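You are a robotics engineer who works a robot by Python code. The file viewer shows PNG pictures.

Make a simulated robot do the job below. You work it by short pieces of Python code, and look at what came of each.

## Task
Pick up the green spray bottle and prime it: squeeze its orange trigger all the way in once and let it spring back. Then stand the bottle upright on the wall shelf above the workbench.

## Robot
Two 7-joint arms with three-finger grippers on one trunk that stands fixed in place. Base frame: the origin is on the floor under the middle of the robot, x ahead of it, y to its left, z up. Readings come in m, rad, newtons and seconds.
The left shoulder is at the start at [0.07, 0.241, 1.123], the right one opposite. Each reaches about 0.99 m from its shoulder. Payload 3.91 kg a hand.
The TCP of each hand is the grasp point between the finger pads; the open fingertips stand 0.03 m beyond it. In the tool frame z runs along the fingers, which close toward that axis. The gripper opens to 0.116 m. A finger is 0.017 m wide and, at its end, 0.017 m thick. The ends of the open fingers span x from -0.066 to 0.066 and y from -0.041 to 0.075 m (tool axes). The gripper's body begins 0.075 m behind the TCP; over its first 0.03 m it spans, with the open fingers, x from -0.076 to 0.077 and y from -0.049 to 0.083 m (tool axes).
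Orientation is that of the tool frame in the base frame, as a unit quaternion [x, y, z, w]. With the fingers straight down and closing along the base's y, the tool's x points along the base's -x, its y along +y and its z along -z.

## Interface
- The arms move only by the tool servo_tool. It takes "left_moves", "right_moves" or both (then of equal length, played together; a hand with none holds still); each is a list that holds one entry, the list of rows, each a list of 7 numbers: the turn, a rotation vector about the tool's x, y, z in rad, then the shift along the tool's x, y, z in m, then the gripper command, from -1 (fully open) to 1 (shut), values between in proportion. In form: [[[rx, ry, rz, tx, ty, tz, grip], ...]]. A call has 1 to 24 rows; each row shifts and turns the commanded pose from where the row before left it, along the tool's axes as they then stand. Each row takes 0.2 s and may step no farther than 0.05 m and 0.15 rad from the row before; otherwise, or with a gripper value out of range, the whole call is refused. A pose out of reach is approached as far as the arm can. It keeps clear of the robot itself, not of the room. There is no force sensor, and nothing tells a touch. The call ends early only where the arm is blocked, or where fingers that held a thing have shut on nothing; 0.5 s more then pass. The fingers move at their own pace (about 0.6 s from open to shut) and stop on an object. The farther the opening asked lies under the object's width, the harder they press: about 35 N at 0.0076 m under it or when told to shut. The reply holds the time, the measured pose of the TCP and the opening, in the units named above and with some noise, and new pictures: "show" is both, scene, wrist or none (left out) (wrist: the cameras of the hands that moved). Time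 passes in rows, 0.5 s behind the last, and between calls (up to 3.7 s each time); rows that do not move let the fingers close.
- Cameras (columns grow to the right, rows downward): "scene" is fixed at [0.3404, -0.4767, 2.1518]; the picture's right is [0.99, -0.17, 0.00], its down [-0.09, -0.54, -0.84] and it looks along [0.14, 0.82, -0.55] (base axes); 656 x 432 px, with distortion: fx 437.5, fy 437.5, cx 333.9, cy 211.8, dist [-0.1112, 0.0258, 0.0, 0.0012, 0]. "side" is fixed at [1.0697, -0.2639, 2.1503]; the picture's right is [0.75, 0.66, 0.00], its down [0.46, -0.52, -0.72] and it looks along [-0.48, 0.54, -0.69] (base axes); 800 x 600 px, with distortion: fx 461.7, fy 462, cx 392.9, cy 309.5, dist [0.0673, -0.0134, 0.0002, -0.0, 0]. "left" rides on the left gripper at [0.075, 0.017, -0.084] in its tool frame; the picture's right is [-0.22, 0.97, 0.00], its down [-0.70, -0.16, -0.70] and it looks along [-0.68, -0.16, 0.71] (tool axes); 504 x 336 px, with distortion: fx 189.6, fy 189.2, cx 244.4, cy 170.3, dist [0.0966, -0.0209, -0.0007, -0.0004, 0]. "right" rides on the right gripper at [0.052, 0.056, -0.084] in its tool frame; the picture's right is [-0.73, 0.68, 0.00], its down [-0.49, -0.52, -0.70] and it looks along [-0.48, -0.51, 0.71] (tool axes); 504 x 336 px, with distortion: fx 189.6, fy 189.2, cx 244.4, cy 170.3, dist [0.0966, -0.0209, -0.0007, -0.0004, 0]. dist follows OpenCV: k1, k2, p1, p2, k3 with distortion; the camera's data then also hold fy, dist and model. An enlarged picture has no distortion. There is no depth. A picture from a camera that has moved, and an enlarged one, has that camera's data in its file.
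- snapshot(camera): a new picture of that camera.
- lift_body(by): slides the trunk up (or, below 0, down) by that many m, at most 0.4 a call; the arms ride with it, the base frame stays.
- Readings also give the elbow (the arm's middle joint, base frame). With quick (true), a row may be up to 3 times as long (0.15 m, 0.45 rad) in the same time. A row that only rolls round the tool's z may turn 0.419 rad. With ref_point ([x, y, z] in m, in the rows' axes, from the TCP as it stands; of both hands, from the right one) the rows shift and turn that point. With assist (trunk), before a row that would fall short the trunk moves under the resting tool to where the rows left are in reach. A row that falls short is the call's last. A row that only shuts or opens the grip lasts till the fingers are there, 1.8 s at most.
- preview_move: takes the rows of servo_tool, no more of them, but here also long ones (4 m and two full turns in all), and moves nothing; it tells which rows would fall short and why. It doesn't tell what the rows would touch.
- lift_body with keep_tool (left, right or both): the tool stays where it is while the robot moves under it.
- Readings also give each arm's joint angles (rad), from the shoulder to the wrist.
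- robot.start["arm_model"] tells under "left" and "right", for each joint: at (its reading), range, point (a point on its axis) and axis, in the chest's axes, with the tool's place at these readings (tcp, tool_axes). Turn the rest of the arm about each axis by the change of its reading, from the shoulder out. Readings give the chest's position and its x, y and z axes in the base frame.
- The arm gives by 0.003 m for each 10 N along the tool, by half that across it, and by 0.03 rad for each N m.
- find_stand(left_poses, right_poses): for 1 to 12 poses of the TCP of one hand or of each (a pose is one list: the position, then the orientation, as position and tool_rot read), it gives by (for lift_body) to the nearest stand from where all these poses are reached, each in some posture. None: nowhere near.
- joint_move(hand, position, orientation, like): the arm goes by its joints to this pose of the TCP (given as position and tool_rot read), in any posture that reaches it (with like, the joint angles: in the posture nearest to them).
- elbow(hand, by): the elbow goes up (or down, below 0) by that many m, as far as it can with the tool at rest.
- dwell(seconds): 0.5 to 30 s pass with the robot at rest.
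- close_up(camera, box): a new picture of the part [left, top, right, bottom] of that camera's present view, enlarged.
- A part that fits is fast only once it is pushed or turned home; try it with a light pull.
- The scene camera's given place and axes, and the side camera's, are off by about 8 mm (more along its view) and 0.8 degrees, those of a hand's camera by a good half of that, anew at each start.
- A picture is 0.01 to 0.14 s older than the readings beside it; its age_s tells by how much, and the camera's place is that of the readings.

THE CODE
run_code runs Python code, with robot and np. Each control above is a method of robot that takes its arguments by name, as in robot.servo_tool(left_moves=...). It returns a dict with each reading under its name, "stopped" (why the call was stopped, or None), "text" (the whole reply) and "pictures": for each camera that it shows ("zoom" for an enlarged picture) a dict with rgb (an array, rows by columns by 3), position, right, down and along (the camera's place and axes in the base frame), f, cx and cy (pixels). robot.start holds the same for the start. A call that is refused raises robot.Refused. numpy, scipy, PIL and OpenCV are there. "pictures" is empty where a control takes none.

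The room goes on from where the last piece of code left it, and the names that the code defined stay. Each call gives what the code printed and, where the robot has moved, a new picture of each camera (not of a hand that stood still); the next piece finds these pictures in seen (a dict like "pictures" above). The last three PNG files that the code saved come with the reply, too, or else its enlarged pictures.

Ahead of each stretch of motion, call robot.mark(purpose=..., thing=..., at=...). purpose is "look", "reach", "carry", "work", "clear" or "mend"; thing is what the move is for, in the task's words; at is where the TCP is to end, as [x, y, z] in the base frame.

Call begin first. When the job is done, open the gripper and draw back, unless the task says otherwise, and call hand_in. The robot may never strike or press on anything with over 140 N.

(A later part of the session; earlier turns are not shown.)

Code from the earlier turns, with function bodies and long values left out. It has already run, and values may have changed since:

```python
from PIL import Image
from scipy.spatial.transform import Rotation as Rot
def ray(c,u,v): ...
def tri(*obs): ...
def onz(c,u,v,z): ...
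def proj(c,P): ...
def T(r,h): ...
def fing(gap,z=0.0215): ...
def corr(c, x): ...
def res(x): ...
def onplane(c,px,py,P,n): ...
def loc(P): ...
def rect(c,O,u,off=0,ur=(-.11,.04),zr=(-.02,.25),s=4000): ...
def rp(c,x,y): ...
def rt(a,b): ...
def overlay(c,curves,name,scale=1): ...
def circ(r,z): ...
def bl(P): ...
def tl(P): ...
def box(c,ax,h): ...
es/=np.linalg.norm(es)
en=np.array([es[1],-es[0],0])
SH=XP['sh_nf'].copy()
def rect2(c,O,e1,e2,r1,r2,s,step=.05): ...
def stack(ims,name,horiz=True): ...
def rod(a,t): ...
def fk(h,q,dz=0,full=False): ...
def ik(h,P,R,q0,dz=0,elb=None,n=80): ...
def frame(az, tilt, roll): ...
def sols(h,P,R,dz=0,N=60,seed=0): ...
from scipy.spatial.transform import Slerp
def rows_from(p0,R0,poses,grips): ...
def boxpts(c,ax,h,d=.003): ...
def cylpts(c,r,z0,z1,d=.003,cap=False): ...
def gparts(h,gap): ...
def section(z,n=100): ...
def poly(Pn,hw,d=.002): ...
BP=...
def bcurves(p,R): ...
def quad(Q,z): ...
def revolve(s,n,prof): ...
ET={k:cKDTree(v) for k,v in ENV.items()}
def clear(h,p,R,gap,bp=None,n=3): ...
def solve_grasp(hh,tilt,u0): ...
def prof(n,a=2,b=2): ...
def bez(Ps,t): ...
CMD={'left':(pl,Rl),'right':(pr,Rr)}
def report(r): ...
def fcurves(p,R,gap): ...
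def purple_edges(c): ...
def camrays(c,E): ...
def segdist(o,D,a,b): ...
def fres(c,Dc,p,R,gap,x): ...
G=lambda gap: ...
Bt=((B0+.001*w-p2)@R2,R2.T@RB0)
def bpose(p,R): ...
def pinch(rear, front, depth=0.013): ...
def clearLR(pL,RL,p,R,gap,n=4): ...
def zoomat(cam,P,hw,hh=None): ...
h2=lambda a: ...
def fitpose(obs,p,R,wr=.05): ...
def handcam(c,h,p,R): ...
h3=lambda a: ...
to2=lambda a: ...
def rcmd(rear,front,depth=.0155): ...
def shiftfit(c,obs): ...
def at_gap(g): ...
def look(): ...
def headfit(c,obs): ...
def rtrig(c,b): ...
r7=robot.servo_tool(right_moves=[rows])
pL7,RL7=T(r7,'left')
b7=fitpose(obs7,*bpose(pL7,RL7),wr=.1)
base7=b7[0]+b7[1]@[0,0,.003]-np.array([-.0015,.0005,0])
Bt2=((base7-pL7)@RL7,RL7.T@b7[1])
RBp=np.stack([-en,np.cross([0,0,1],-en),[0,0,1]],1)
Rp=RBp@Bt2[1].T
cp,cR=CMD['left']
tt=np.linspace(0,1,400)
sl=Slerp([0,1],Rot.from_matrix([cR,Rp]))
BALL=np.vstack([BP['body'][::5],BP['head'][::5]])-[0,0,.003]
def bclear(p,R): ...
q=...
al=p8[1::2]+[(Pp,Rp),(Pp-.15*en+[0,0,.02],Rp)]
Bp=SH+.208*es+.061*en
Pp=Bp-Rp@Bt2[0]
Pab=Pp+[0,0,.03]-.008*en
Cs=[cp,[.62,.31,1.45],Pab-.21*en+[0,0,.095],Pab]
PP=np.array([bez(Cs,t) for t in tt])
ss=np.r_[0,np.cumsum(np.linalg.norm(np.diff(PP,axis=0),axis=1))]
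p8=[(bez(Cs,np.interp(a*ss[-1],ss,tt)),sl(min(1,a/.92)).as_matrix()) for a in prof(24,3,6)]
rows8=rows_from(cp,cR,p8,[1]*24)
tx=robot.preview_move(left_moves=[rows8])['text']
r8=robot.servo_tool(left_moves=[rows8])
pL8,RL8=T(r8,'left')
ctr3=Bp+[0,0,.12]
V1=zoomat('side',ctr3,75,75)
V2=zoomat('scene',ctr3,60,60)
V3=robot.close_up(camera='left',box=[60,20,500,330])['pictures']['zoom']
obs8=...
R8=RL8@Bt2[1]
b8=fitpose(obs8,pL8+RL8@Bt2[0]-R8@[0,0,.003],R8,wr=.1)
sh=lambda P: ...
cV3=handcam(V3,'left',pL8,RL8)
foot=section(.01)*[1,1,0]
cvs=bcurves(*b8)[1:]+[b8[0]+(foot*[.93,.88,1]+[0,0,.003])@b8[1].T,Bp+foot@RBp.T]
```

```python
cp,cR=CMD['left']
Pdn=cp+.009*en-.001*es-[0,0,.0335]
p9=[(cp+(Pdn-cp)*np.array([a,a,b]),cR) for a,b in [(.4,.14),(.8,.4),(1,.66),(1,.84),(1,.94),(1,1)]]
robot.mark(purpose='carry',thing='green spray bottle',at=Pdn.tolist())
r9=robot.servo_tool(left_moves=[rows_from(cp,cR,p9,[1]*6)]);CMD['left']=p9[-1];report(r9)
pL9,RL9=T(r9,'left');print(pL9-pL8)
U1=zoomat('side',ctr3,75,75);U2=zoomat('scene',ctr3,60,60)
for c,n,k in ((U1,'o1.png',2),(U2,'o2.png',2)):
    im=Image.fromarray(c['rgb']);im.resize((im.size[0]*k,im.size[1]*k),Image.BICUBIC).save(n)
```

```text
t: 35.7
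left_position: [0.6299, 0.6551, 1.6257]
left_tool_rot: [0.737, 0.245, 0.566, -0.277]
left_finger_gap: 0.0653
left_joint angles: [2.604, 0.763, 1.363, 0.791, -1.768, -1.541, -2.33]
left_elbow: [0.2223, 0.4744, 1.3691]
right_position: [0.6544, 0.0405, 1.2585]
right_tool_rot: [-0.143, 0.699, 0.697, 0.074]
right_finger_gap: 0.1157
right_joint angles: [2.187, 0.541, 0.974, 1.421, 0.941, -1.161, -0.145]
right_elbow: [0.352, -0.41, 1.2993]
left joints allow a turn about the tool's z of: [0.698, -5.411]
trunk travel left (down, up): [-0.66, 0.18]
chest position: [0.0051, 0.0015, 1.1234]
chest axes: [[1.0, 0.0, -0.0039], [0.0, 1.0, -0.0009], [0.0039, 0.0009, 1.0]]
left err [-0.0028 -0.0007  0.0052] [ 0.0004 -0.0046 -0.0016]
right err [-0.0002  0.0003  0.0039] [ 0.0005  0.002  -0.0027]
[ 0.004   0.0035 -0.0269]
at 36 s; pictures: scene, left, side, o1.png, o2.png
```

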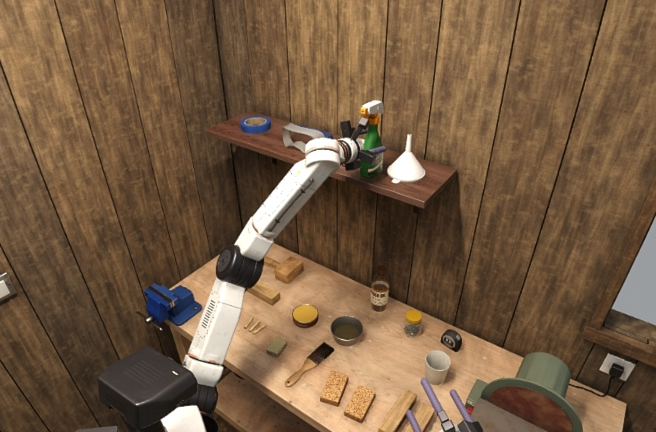

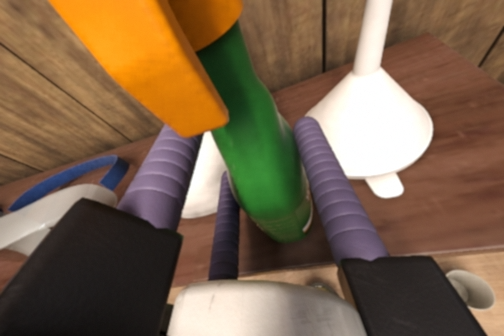

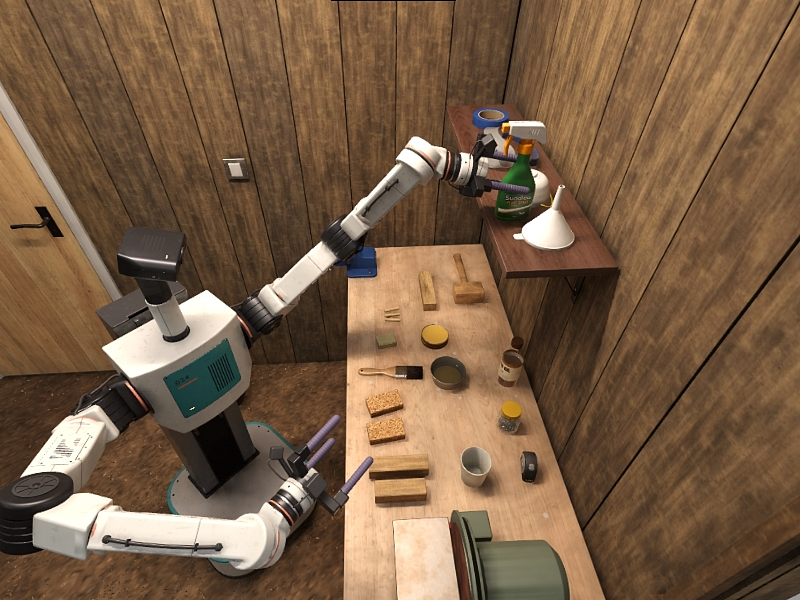

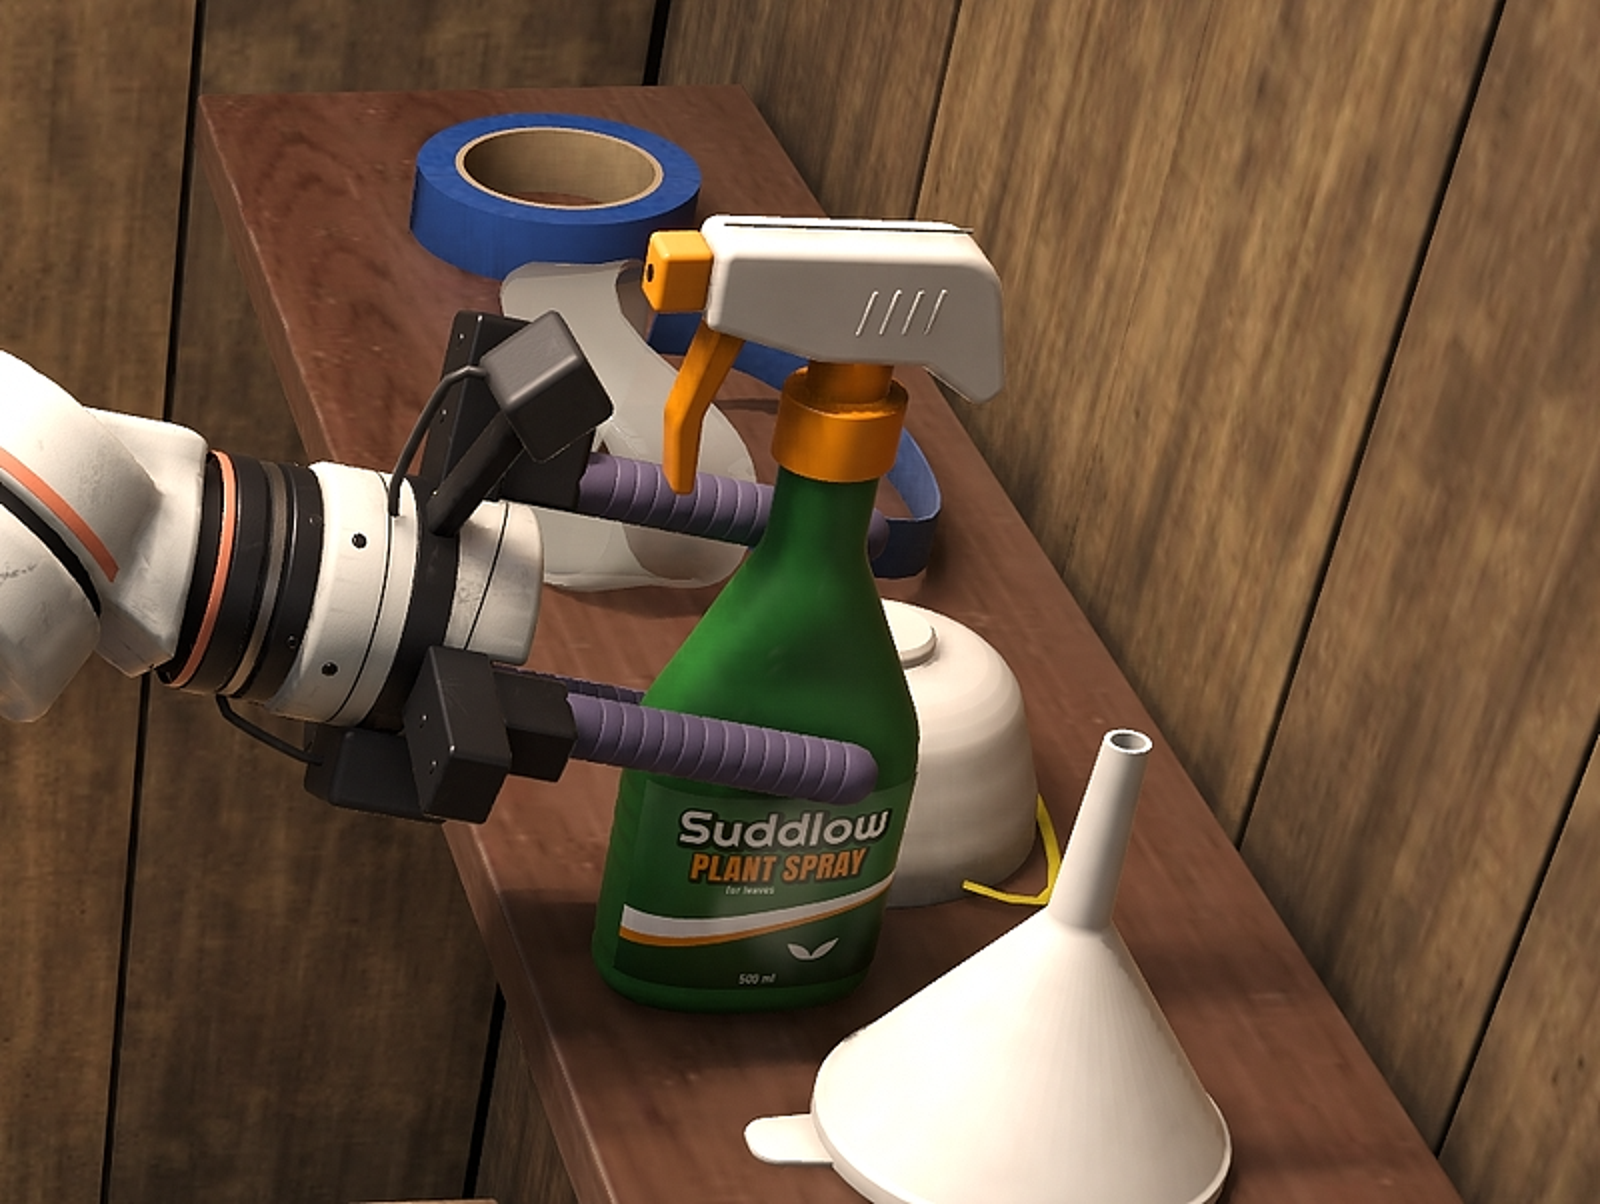

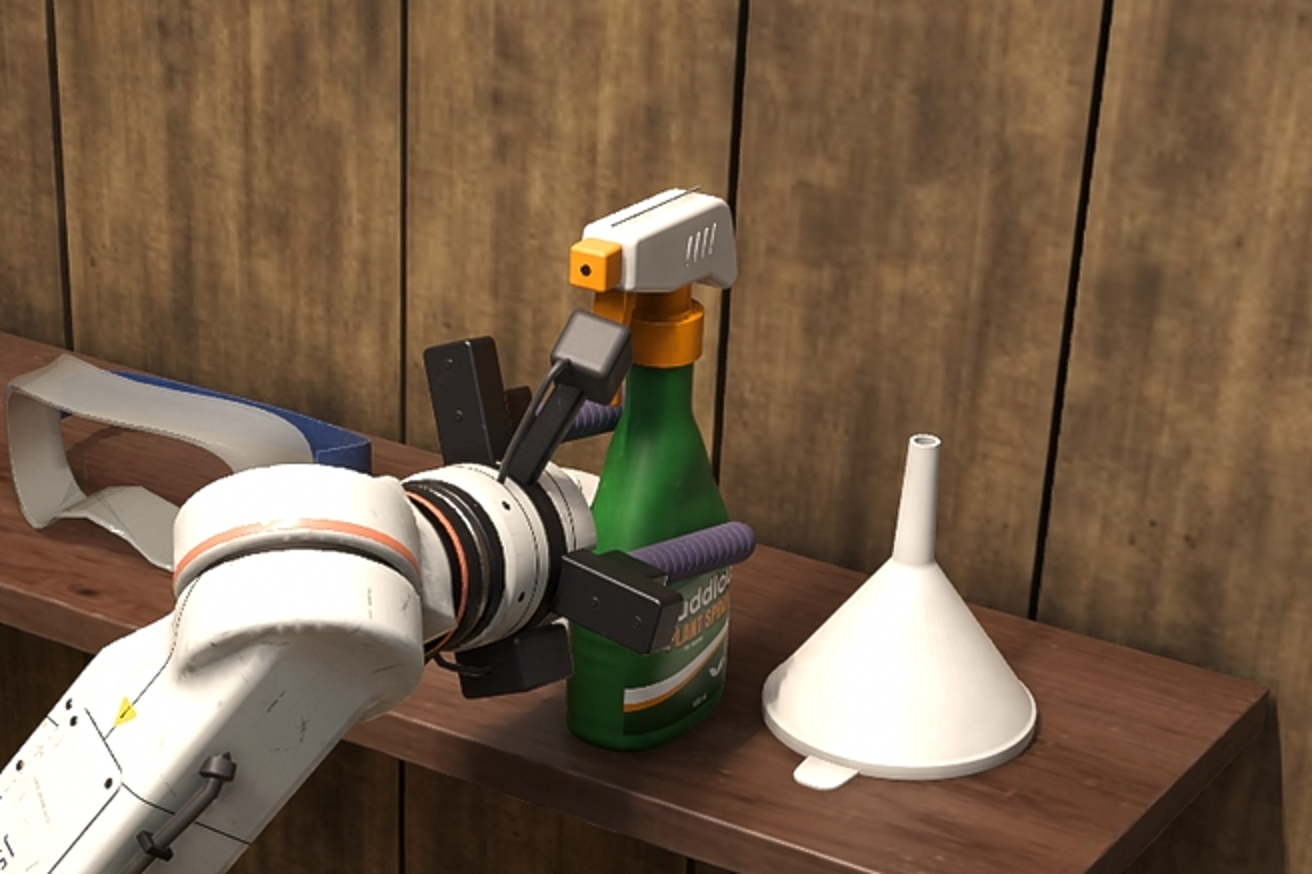

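```python
obs9=[(U1,n,a) for n,a in [('ll',(787,943)),('lr',(838,938)),('ml',(757,979)),('hf',(725,224)),('hb',(974,231)),('rib1',(875,293)),('rib4',(943,291)),('noz',(650,272))]]+[(U2,n,a) for n,a in [('ml',(700,701)),('hf',(612,226)),('hb',(699,187)),('noz',(585,270)),('ll',(710,670))]]
b9=fitpose(obs9,*b8,wr=.1);print(sh(b9[0]+b9[1]@[0,0,.003]),b9[1][:,2])
# shelf's front edge from both views
def plane_of(c,a,b):
    o,d1=ray(c,*h2(a));_,d2=ray(c,*h2(b));n=np.cross(d1,d2);return o,n/np.linalg.norm(n)
o,n=plane_of(V1,(426,731),(607,1200))
for a in [(420,734),(650,793),(850,844)]:print('edge',sh(onplane(U2,*h2(a),o,n)))
cp,cR=CMD['left']
up=np.array([0,0,1.])
p10=[(cp+.002*up,cR),(cp+.004*up,cR),(cp+.005*up-.001*es,cR),(cp+.005*up-.002*es,cR)]
p10+=[(cp+(.005+.12*d)*up-.002*es-d*en,cR) for d in (.006,.022,.048,.08,.115,.145,.165,.175)]
g10=[.066,.078,.09,.098,.098,.098,.102,.116,.116,.116,.116,.116]
for (p,R),g in zip(p10,g10):print(clear('left',p,R,g,b9,4))
rows10=rows_from(cp,cR,p10,[G(g) for g in g10])
print(robot.preview_move(left_moves=[rows10])['text'])
A1=zoomat('side',Bp,30,22);A2=zoomat('scene',Bp,30,20)
```

```text
[-0.0071  0.0019 -0.029   0.0022  0.0039 -0.001 ] [ 1.3 -0.5 -0.7  2.8  0.   0.8 -0.5  1.6 -1.2 -0.1  0.2  0.2  0.8 -0.1
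 -0.3 -0.7 -1.  -0.2 -0.2 -0.4  0.3 -1.7  0.4 -1.5 -1.2 -1.7  0.   0.
 -0. ]
[0.2083 0.0597 0.0026] [-0.0044 -0.0097  0.9999]
edge [ 0.2821 -0.0002 -0.0059]
edge [ 0.1666 -0.0039  0.0047]
edge [ 0.0749 -0.007   0.0132]
[(0.0003, 'fC', 'body'), (0.0006, 'fB', 'body'), (0.001, 'fA', 'body'), (0.012, 'cam', 'head')]
[(0.0014, 'fB', 'body'), (0.0021, 'fC', 'body'), (0.007, 'fA', 'body'), (0.0108, 'cam', 'head')]
[(0.0039, 'fB', 'body'), (0.0046, 'fC', 'body'), (0.0107, 'cam', 'head'), (0.0124, 'fB', 'trig')]
[(0.0047, 'fB', 'body'), (0.006, 'fC', 'body'), (0.0112, 'cam', 'head'), (0.0128, 'fB', 'trig')]
[(0.0046, 'fB', 'body'), (0.0061, 'fC', 'body'), (0.0128, 'fB', 'trig'), (0.0146, 'cam', 'head')]
[(0.0045, 'fB', 'body'), (0.0066, 'fC', 'body'), (0.0127, 'fB', 'trig'), (0.0189, 'fA', 'body')]
[(0.011, 'fB', 'body'), (0.0133, 'fB', 'trig'), (0.0146, 'fC', 'body'), (0.0248, 'fA', 'body')]
[(0.0165, 'fB', 'trig'), (0.0324, 'fB', 'body'), (0.0363, 'fB', 'head'), (0.0391, 'fC', 'body')]
[(0.0377, 'fB', 'trig'), (0.0453, 'fB', 'head'), (0.0641, 'fB', 'body'), (0.0655, 'fC', 'shelf')]
[(0.063, 'fB', 'head'), (0.0643, 'fB', 'trig'), (0.0904, 'fC', 'shelf'), (0.0927, 'fB', 'body')]
[(0.0787, 'fB', 'head'), (0.083, 'fB', 'trig'), (0.1084, 'fC', 'shelf'), (0.1121, 'fB', 'body')]
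[(0.0872, 'fB', 'head'), (0.0926, 'fB', 'trig'), (0.1176, 'fC', 'shelf'), (0.1219, 'fB', 'body')]
every row is in reach
at 36 s; pictures: scene, side, 086_zoom.png, 087_zoom.png
```

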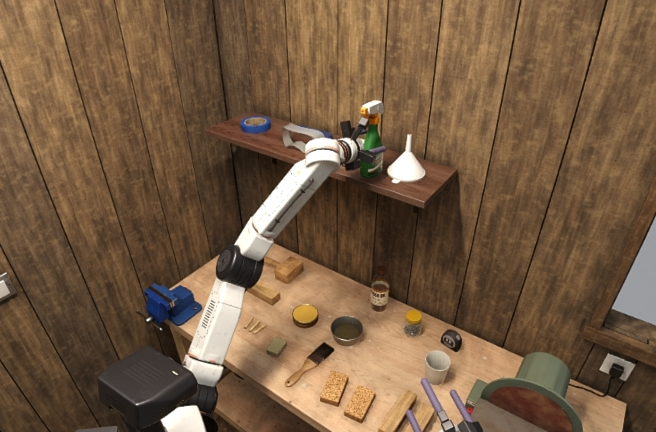

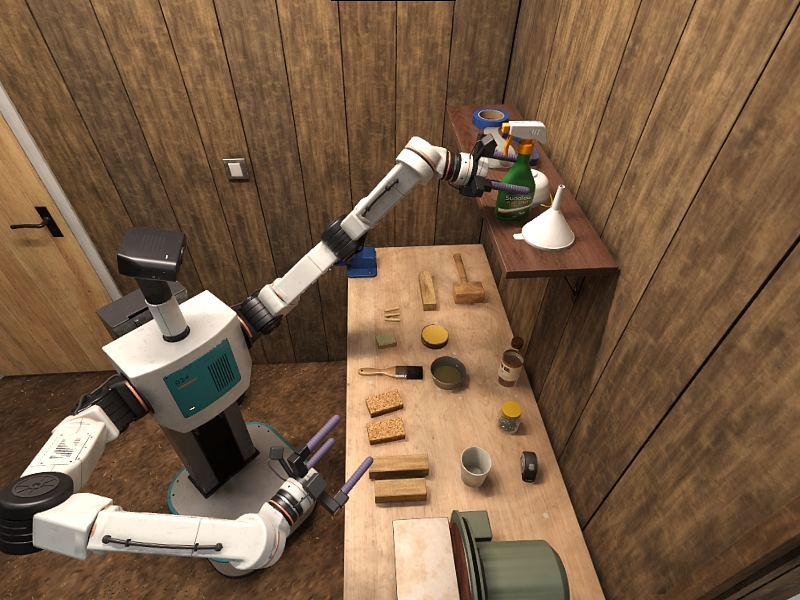

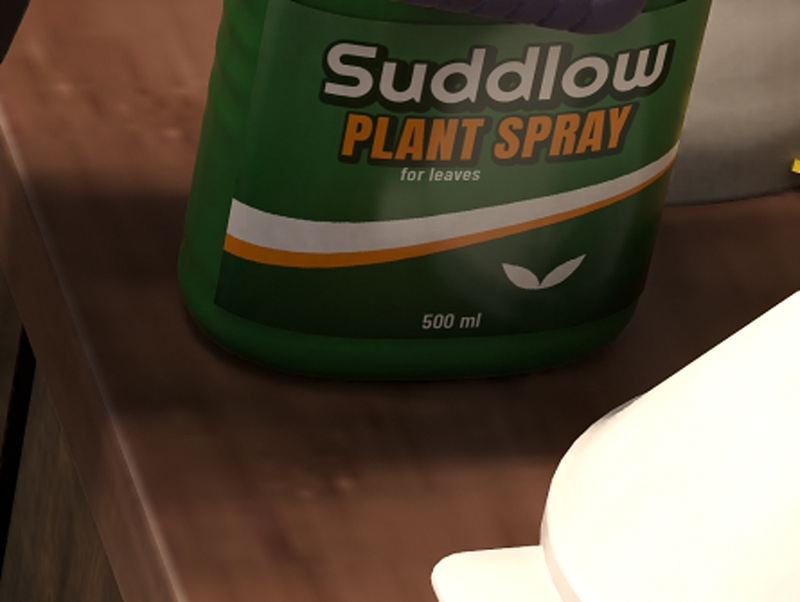

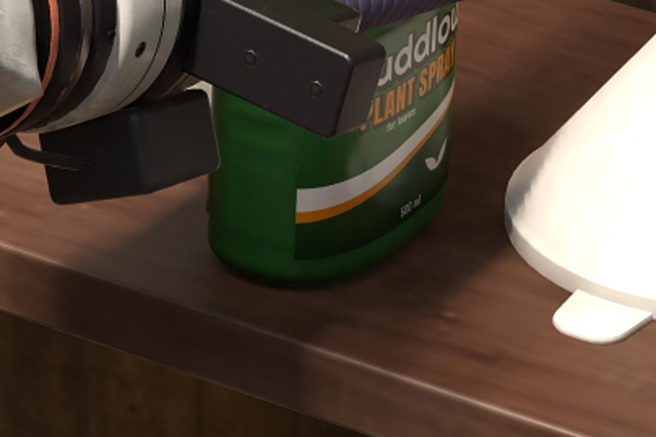

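```python
p10=[(cp+.002*up,cR),(cp+.003*up,cR),(cp+.004*up+.001*es,cR),(cp+.005*up+.003*es,cR)]
p10+=[(cp+(.005+.08*d)*up+.0035*es-d*en,cR) for d in (.005,.02,.046,.08,.115,.145,.165,.175)]
g10=[.068,.082,.094,.094,.094,.098,.108,.116,.116,.116,.116,.116]
for (p,R),g in list(zip(p10,g10))[3:7]:print(clear('left',p,R,g,b9,5))
rows10=rows_from(cp,cR,p10,[G(g) for g in g10])
robot.mark(purpose='clear',thing='green spray bottle',at=p10[-1][0].tolist())
r10=robot.servo_tool(left_moves=[rows10]);CMD['left']=p10[-1];report(r10)
E1=zoomat('side',ctr3,75,75);E2=zoomat('scene',ctr3,60,60)
E3=robot.close_up(camera='side',box=[320,230,600,530])['pictures']['zoom']
```

```text
[(0.0089, 'fB', 'body'), (0.0092, 'cam', 'head'), (0.0099, 'fC', 'body'), (0.0118, 'fA', 'body'), (0.0154, 'fC', 'mask')]
[(0.0092, 'fB', 'body'), (0.0103, 'fC', 'body'), (0.0113, 'fA', 'body'), (0.0128, 'cam', 'head'), (0.0175, 'fB', 'trig')]
[(0.0098, 'fB', 'body'), (0.0119, 'fC', 'body'), (0.0133, 'fA', 'body'), (0.0182, 'fB', 'trig'), (0.0246, 'cam', 'head')]
[(0.0152, 'fB', 'body'), (0.0199, 'fB', 'trig'), (0.0206, 'fC', 'body'), (0.0215, 'fA', 'body'), (0.0384, 'fB', 'head')]
t: 39.3
left_position: [0.5053, 0.5361, 1.6404]
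left_tool_rot: [0.738, 0.244, 0.565, -0.275]
left_finger_gap: 0.1156
left_joint angles: [2.738, 0.888, 1.499, 1.306, -1.545, -2.133, -1.908]
left_elbow: [0.1743, 0.5099, 1.3594]
right_position: [0.6546, 0.0408, 1.2584]
right_tool_rot: [-0.143, 0.699, 0.697, 0.074]
right_finger_gap: 0.1157
right_joint angles: [2.187, 0.539, 0.974, 1.417, 0.941, -1.162, -0.145]
right_elbow: [0.3517, -0.4066, 1.3011]
left joints allow a turn about the tool's z of: [1.047, -4.887]
trunk travel left (down, up): [-0.66, 0.18]
chest position: [0.0047, 0.0015, 1.1234]
chest axes: [[1.0, 0.0, -0.0036], [0.0, 1.0, -0.0009], [0.0036, 0.0009, 1.0]]
left err [-0.0012  0.0016  0.0009] [-0.0024 -0.0024 -0.0053]
right err [-0.      0.0006  0.0038] [ 0.0005  0.002  -0.0027]
at 39 s; pictures: scene, left, side, 090_zoom.png, 091_zoom.png, 092_zoom.png
```

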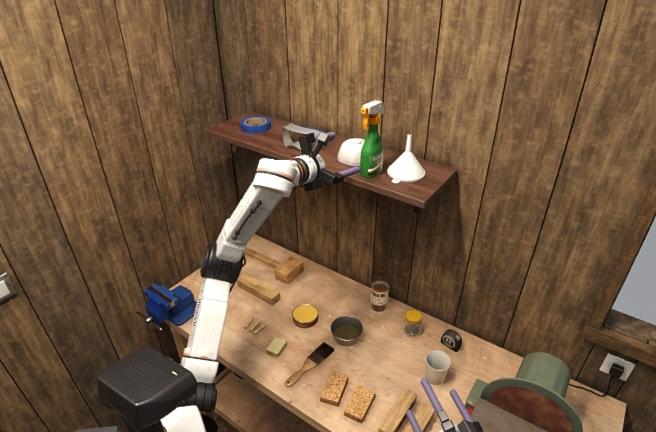

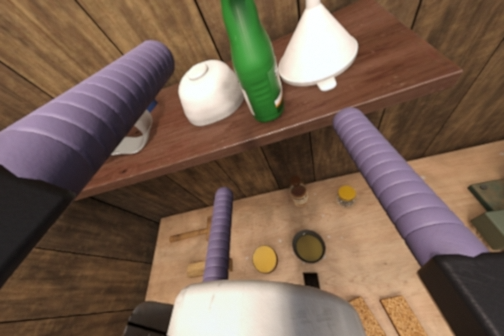

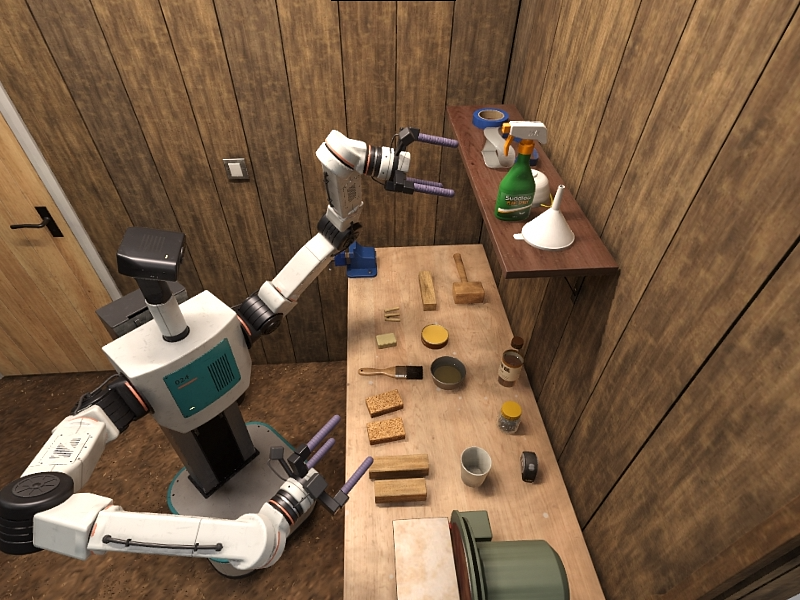

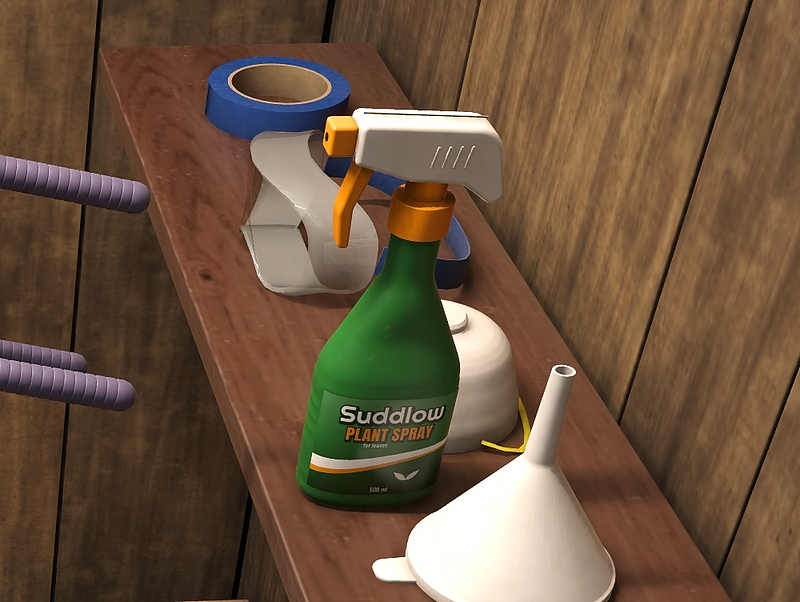

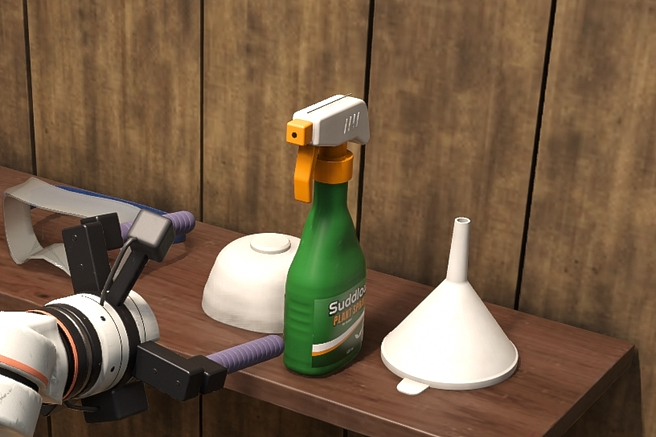

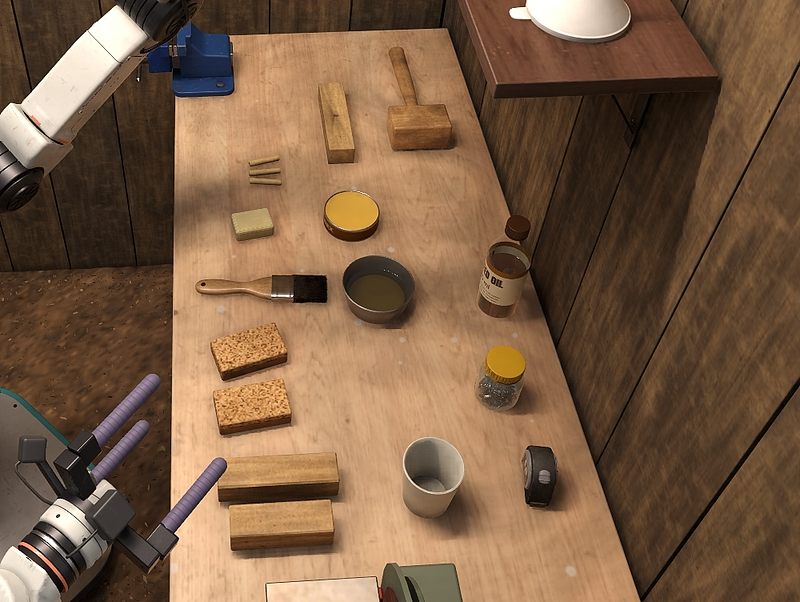

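Request:
hand_in()

```text
Handed in.
```

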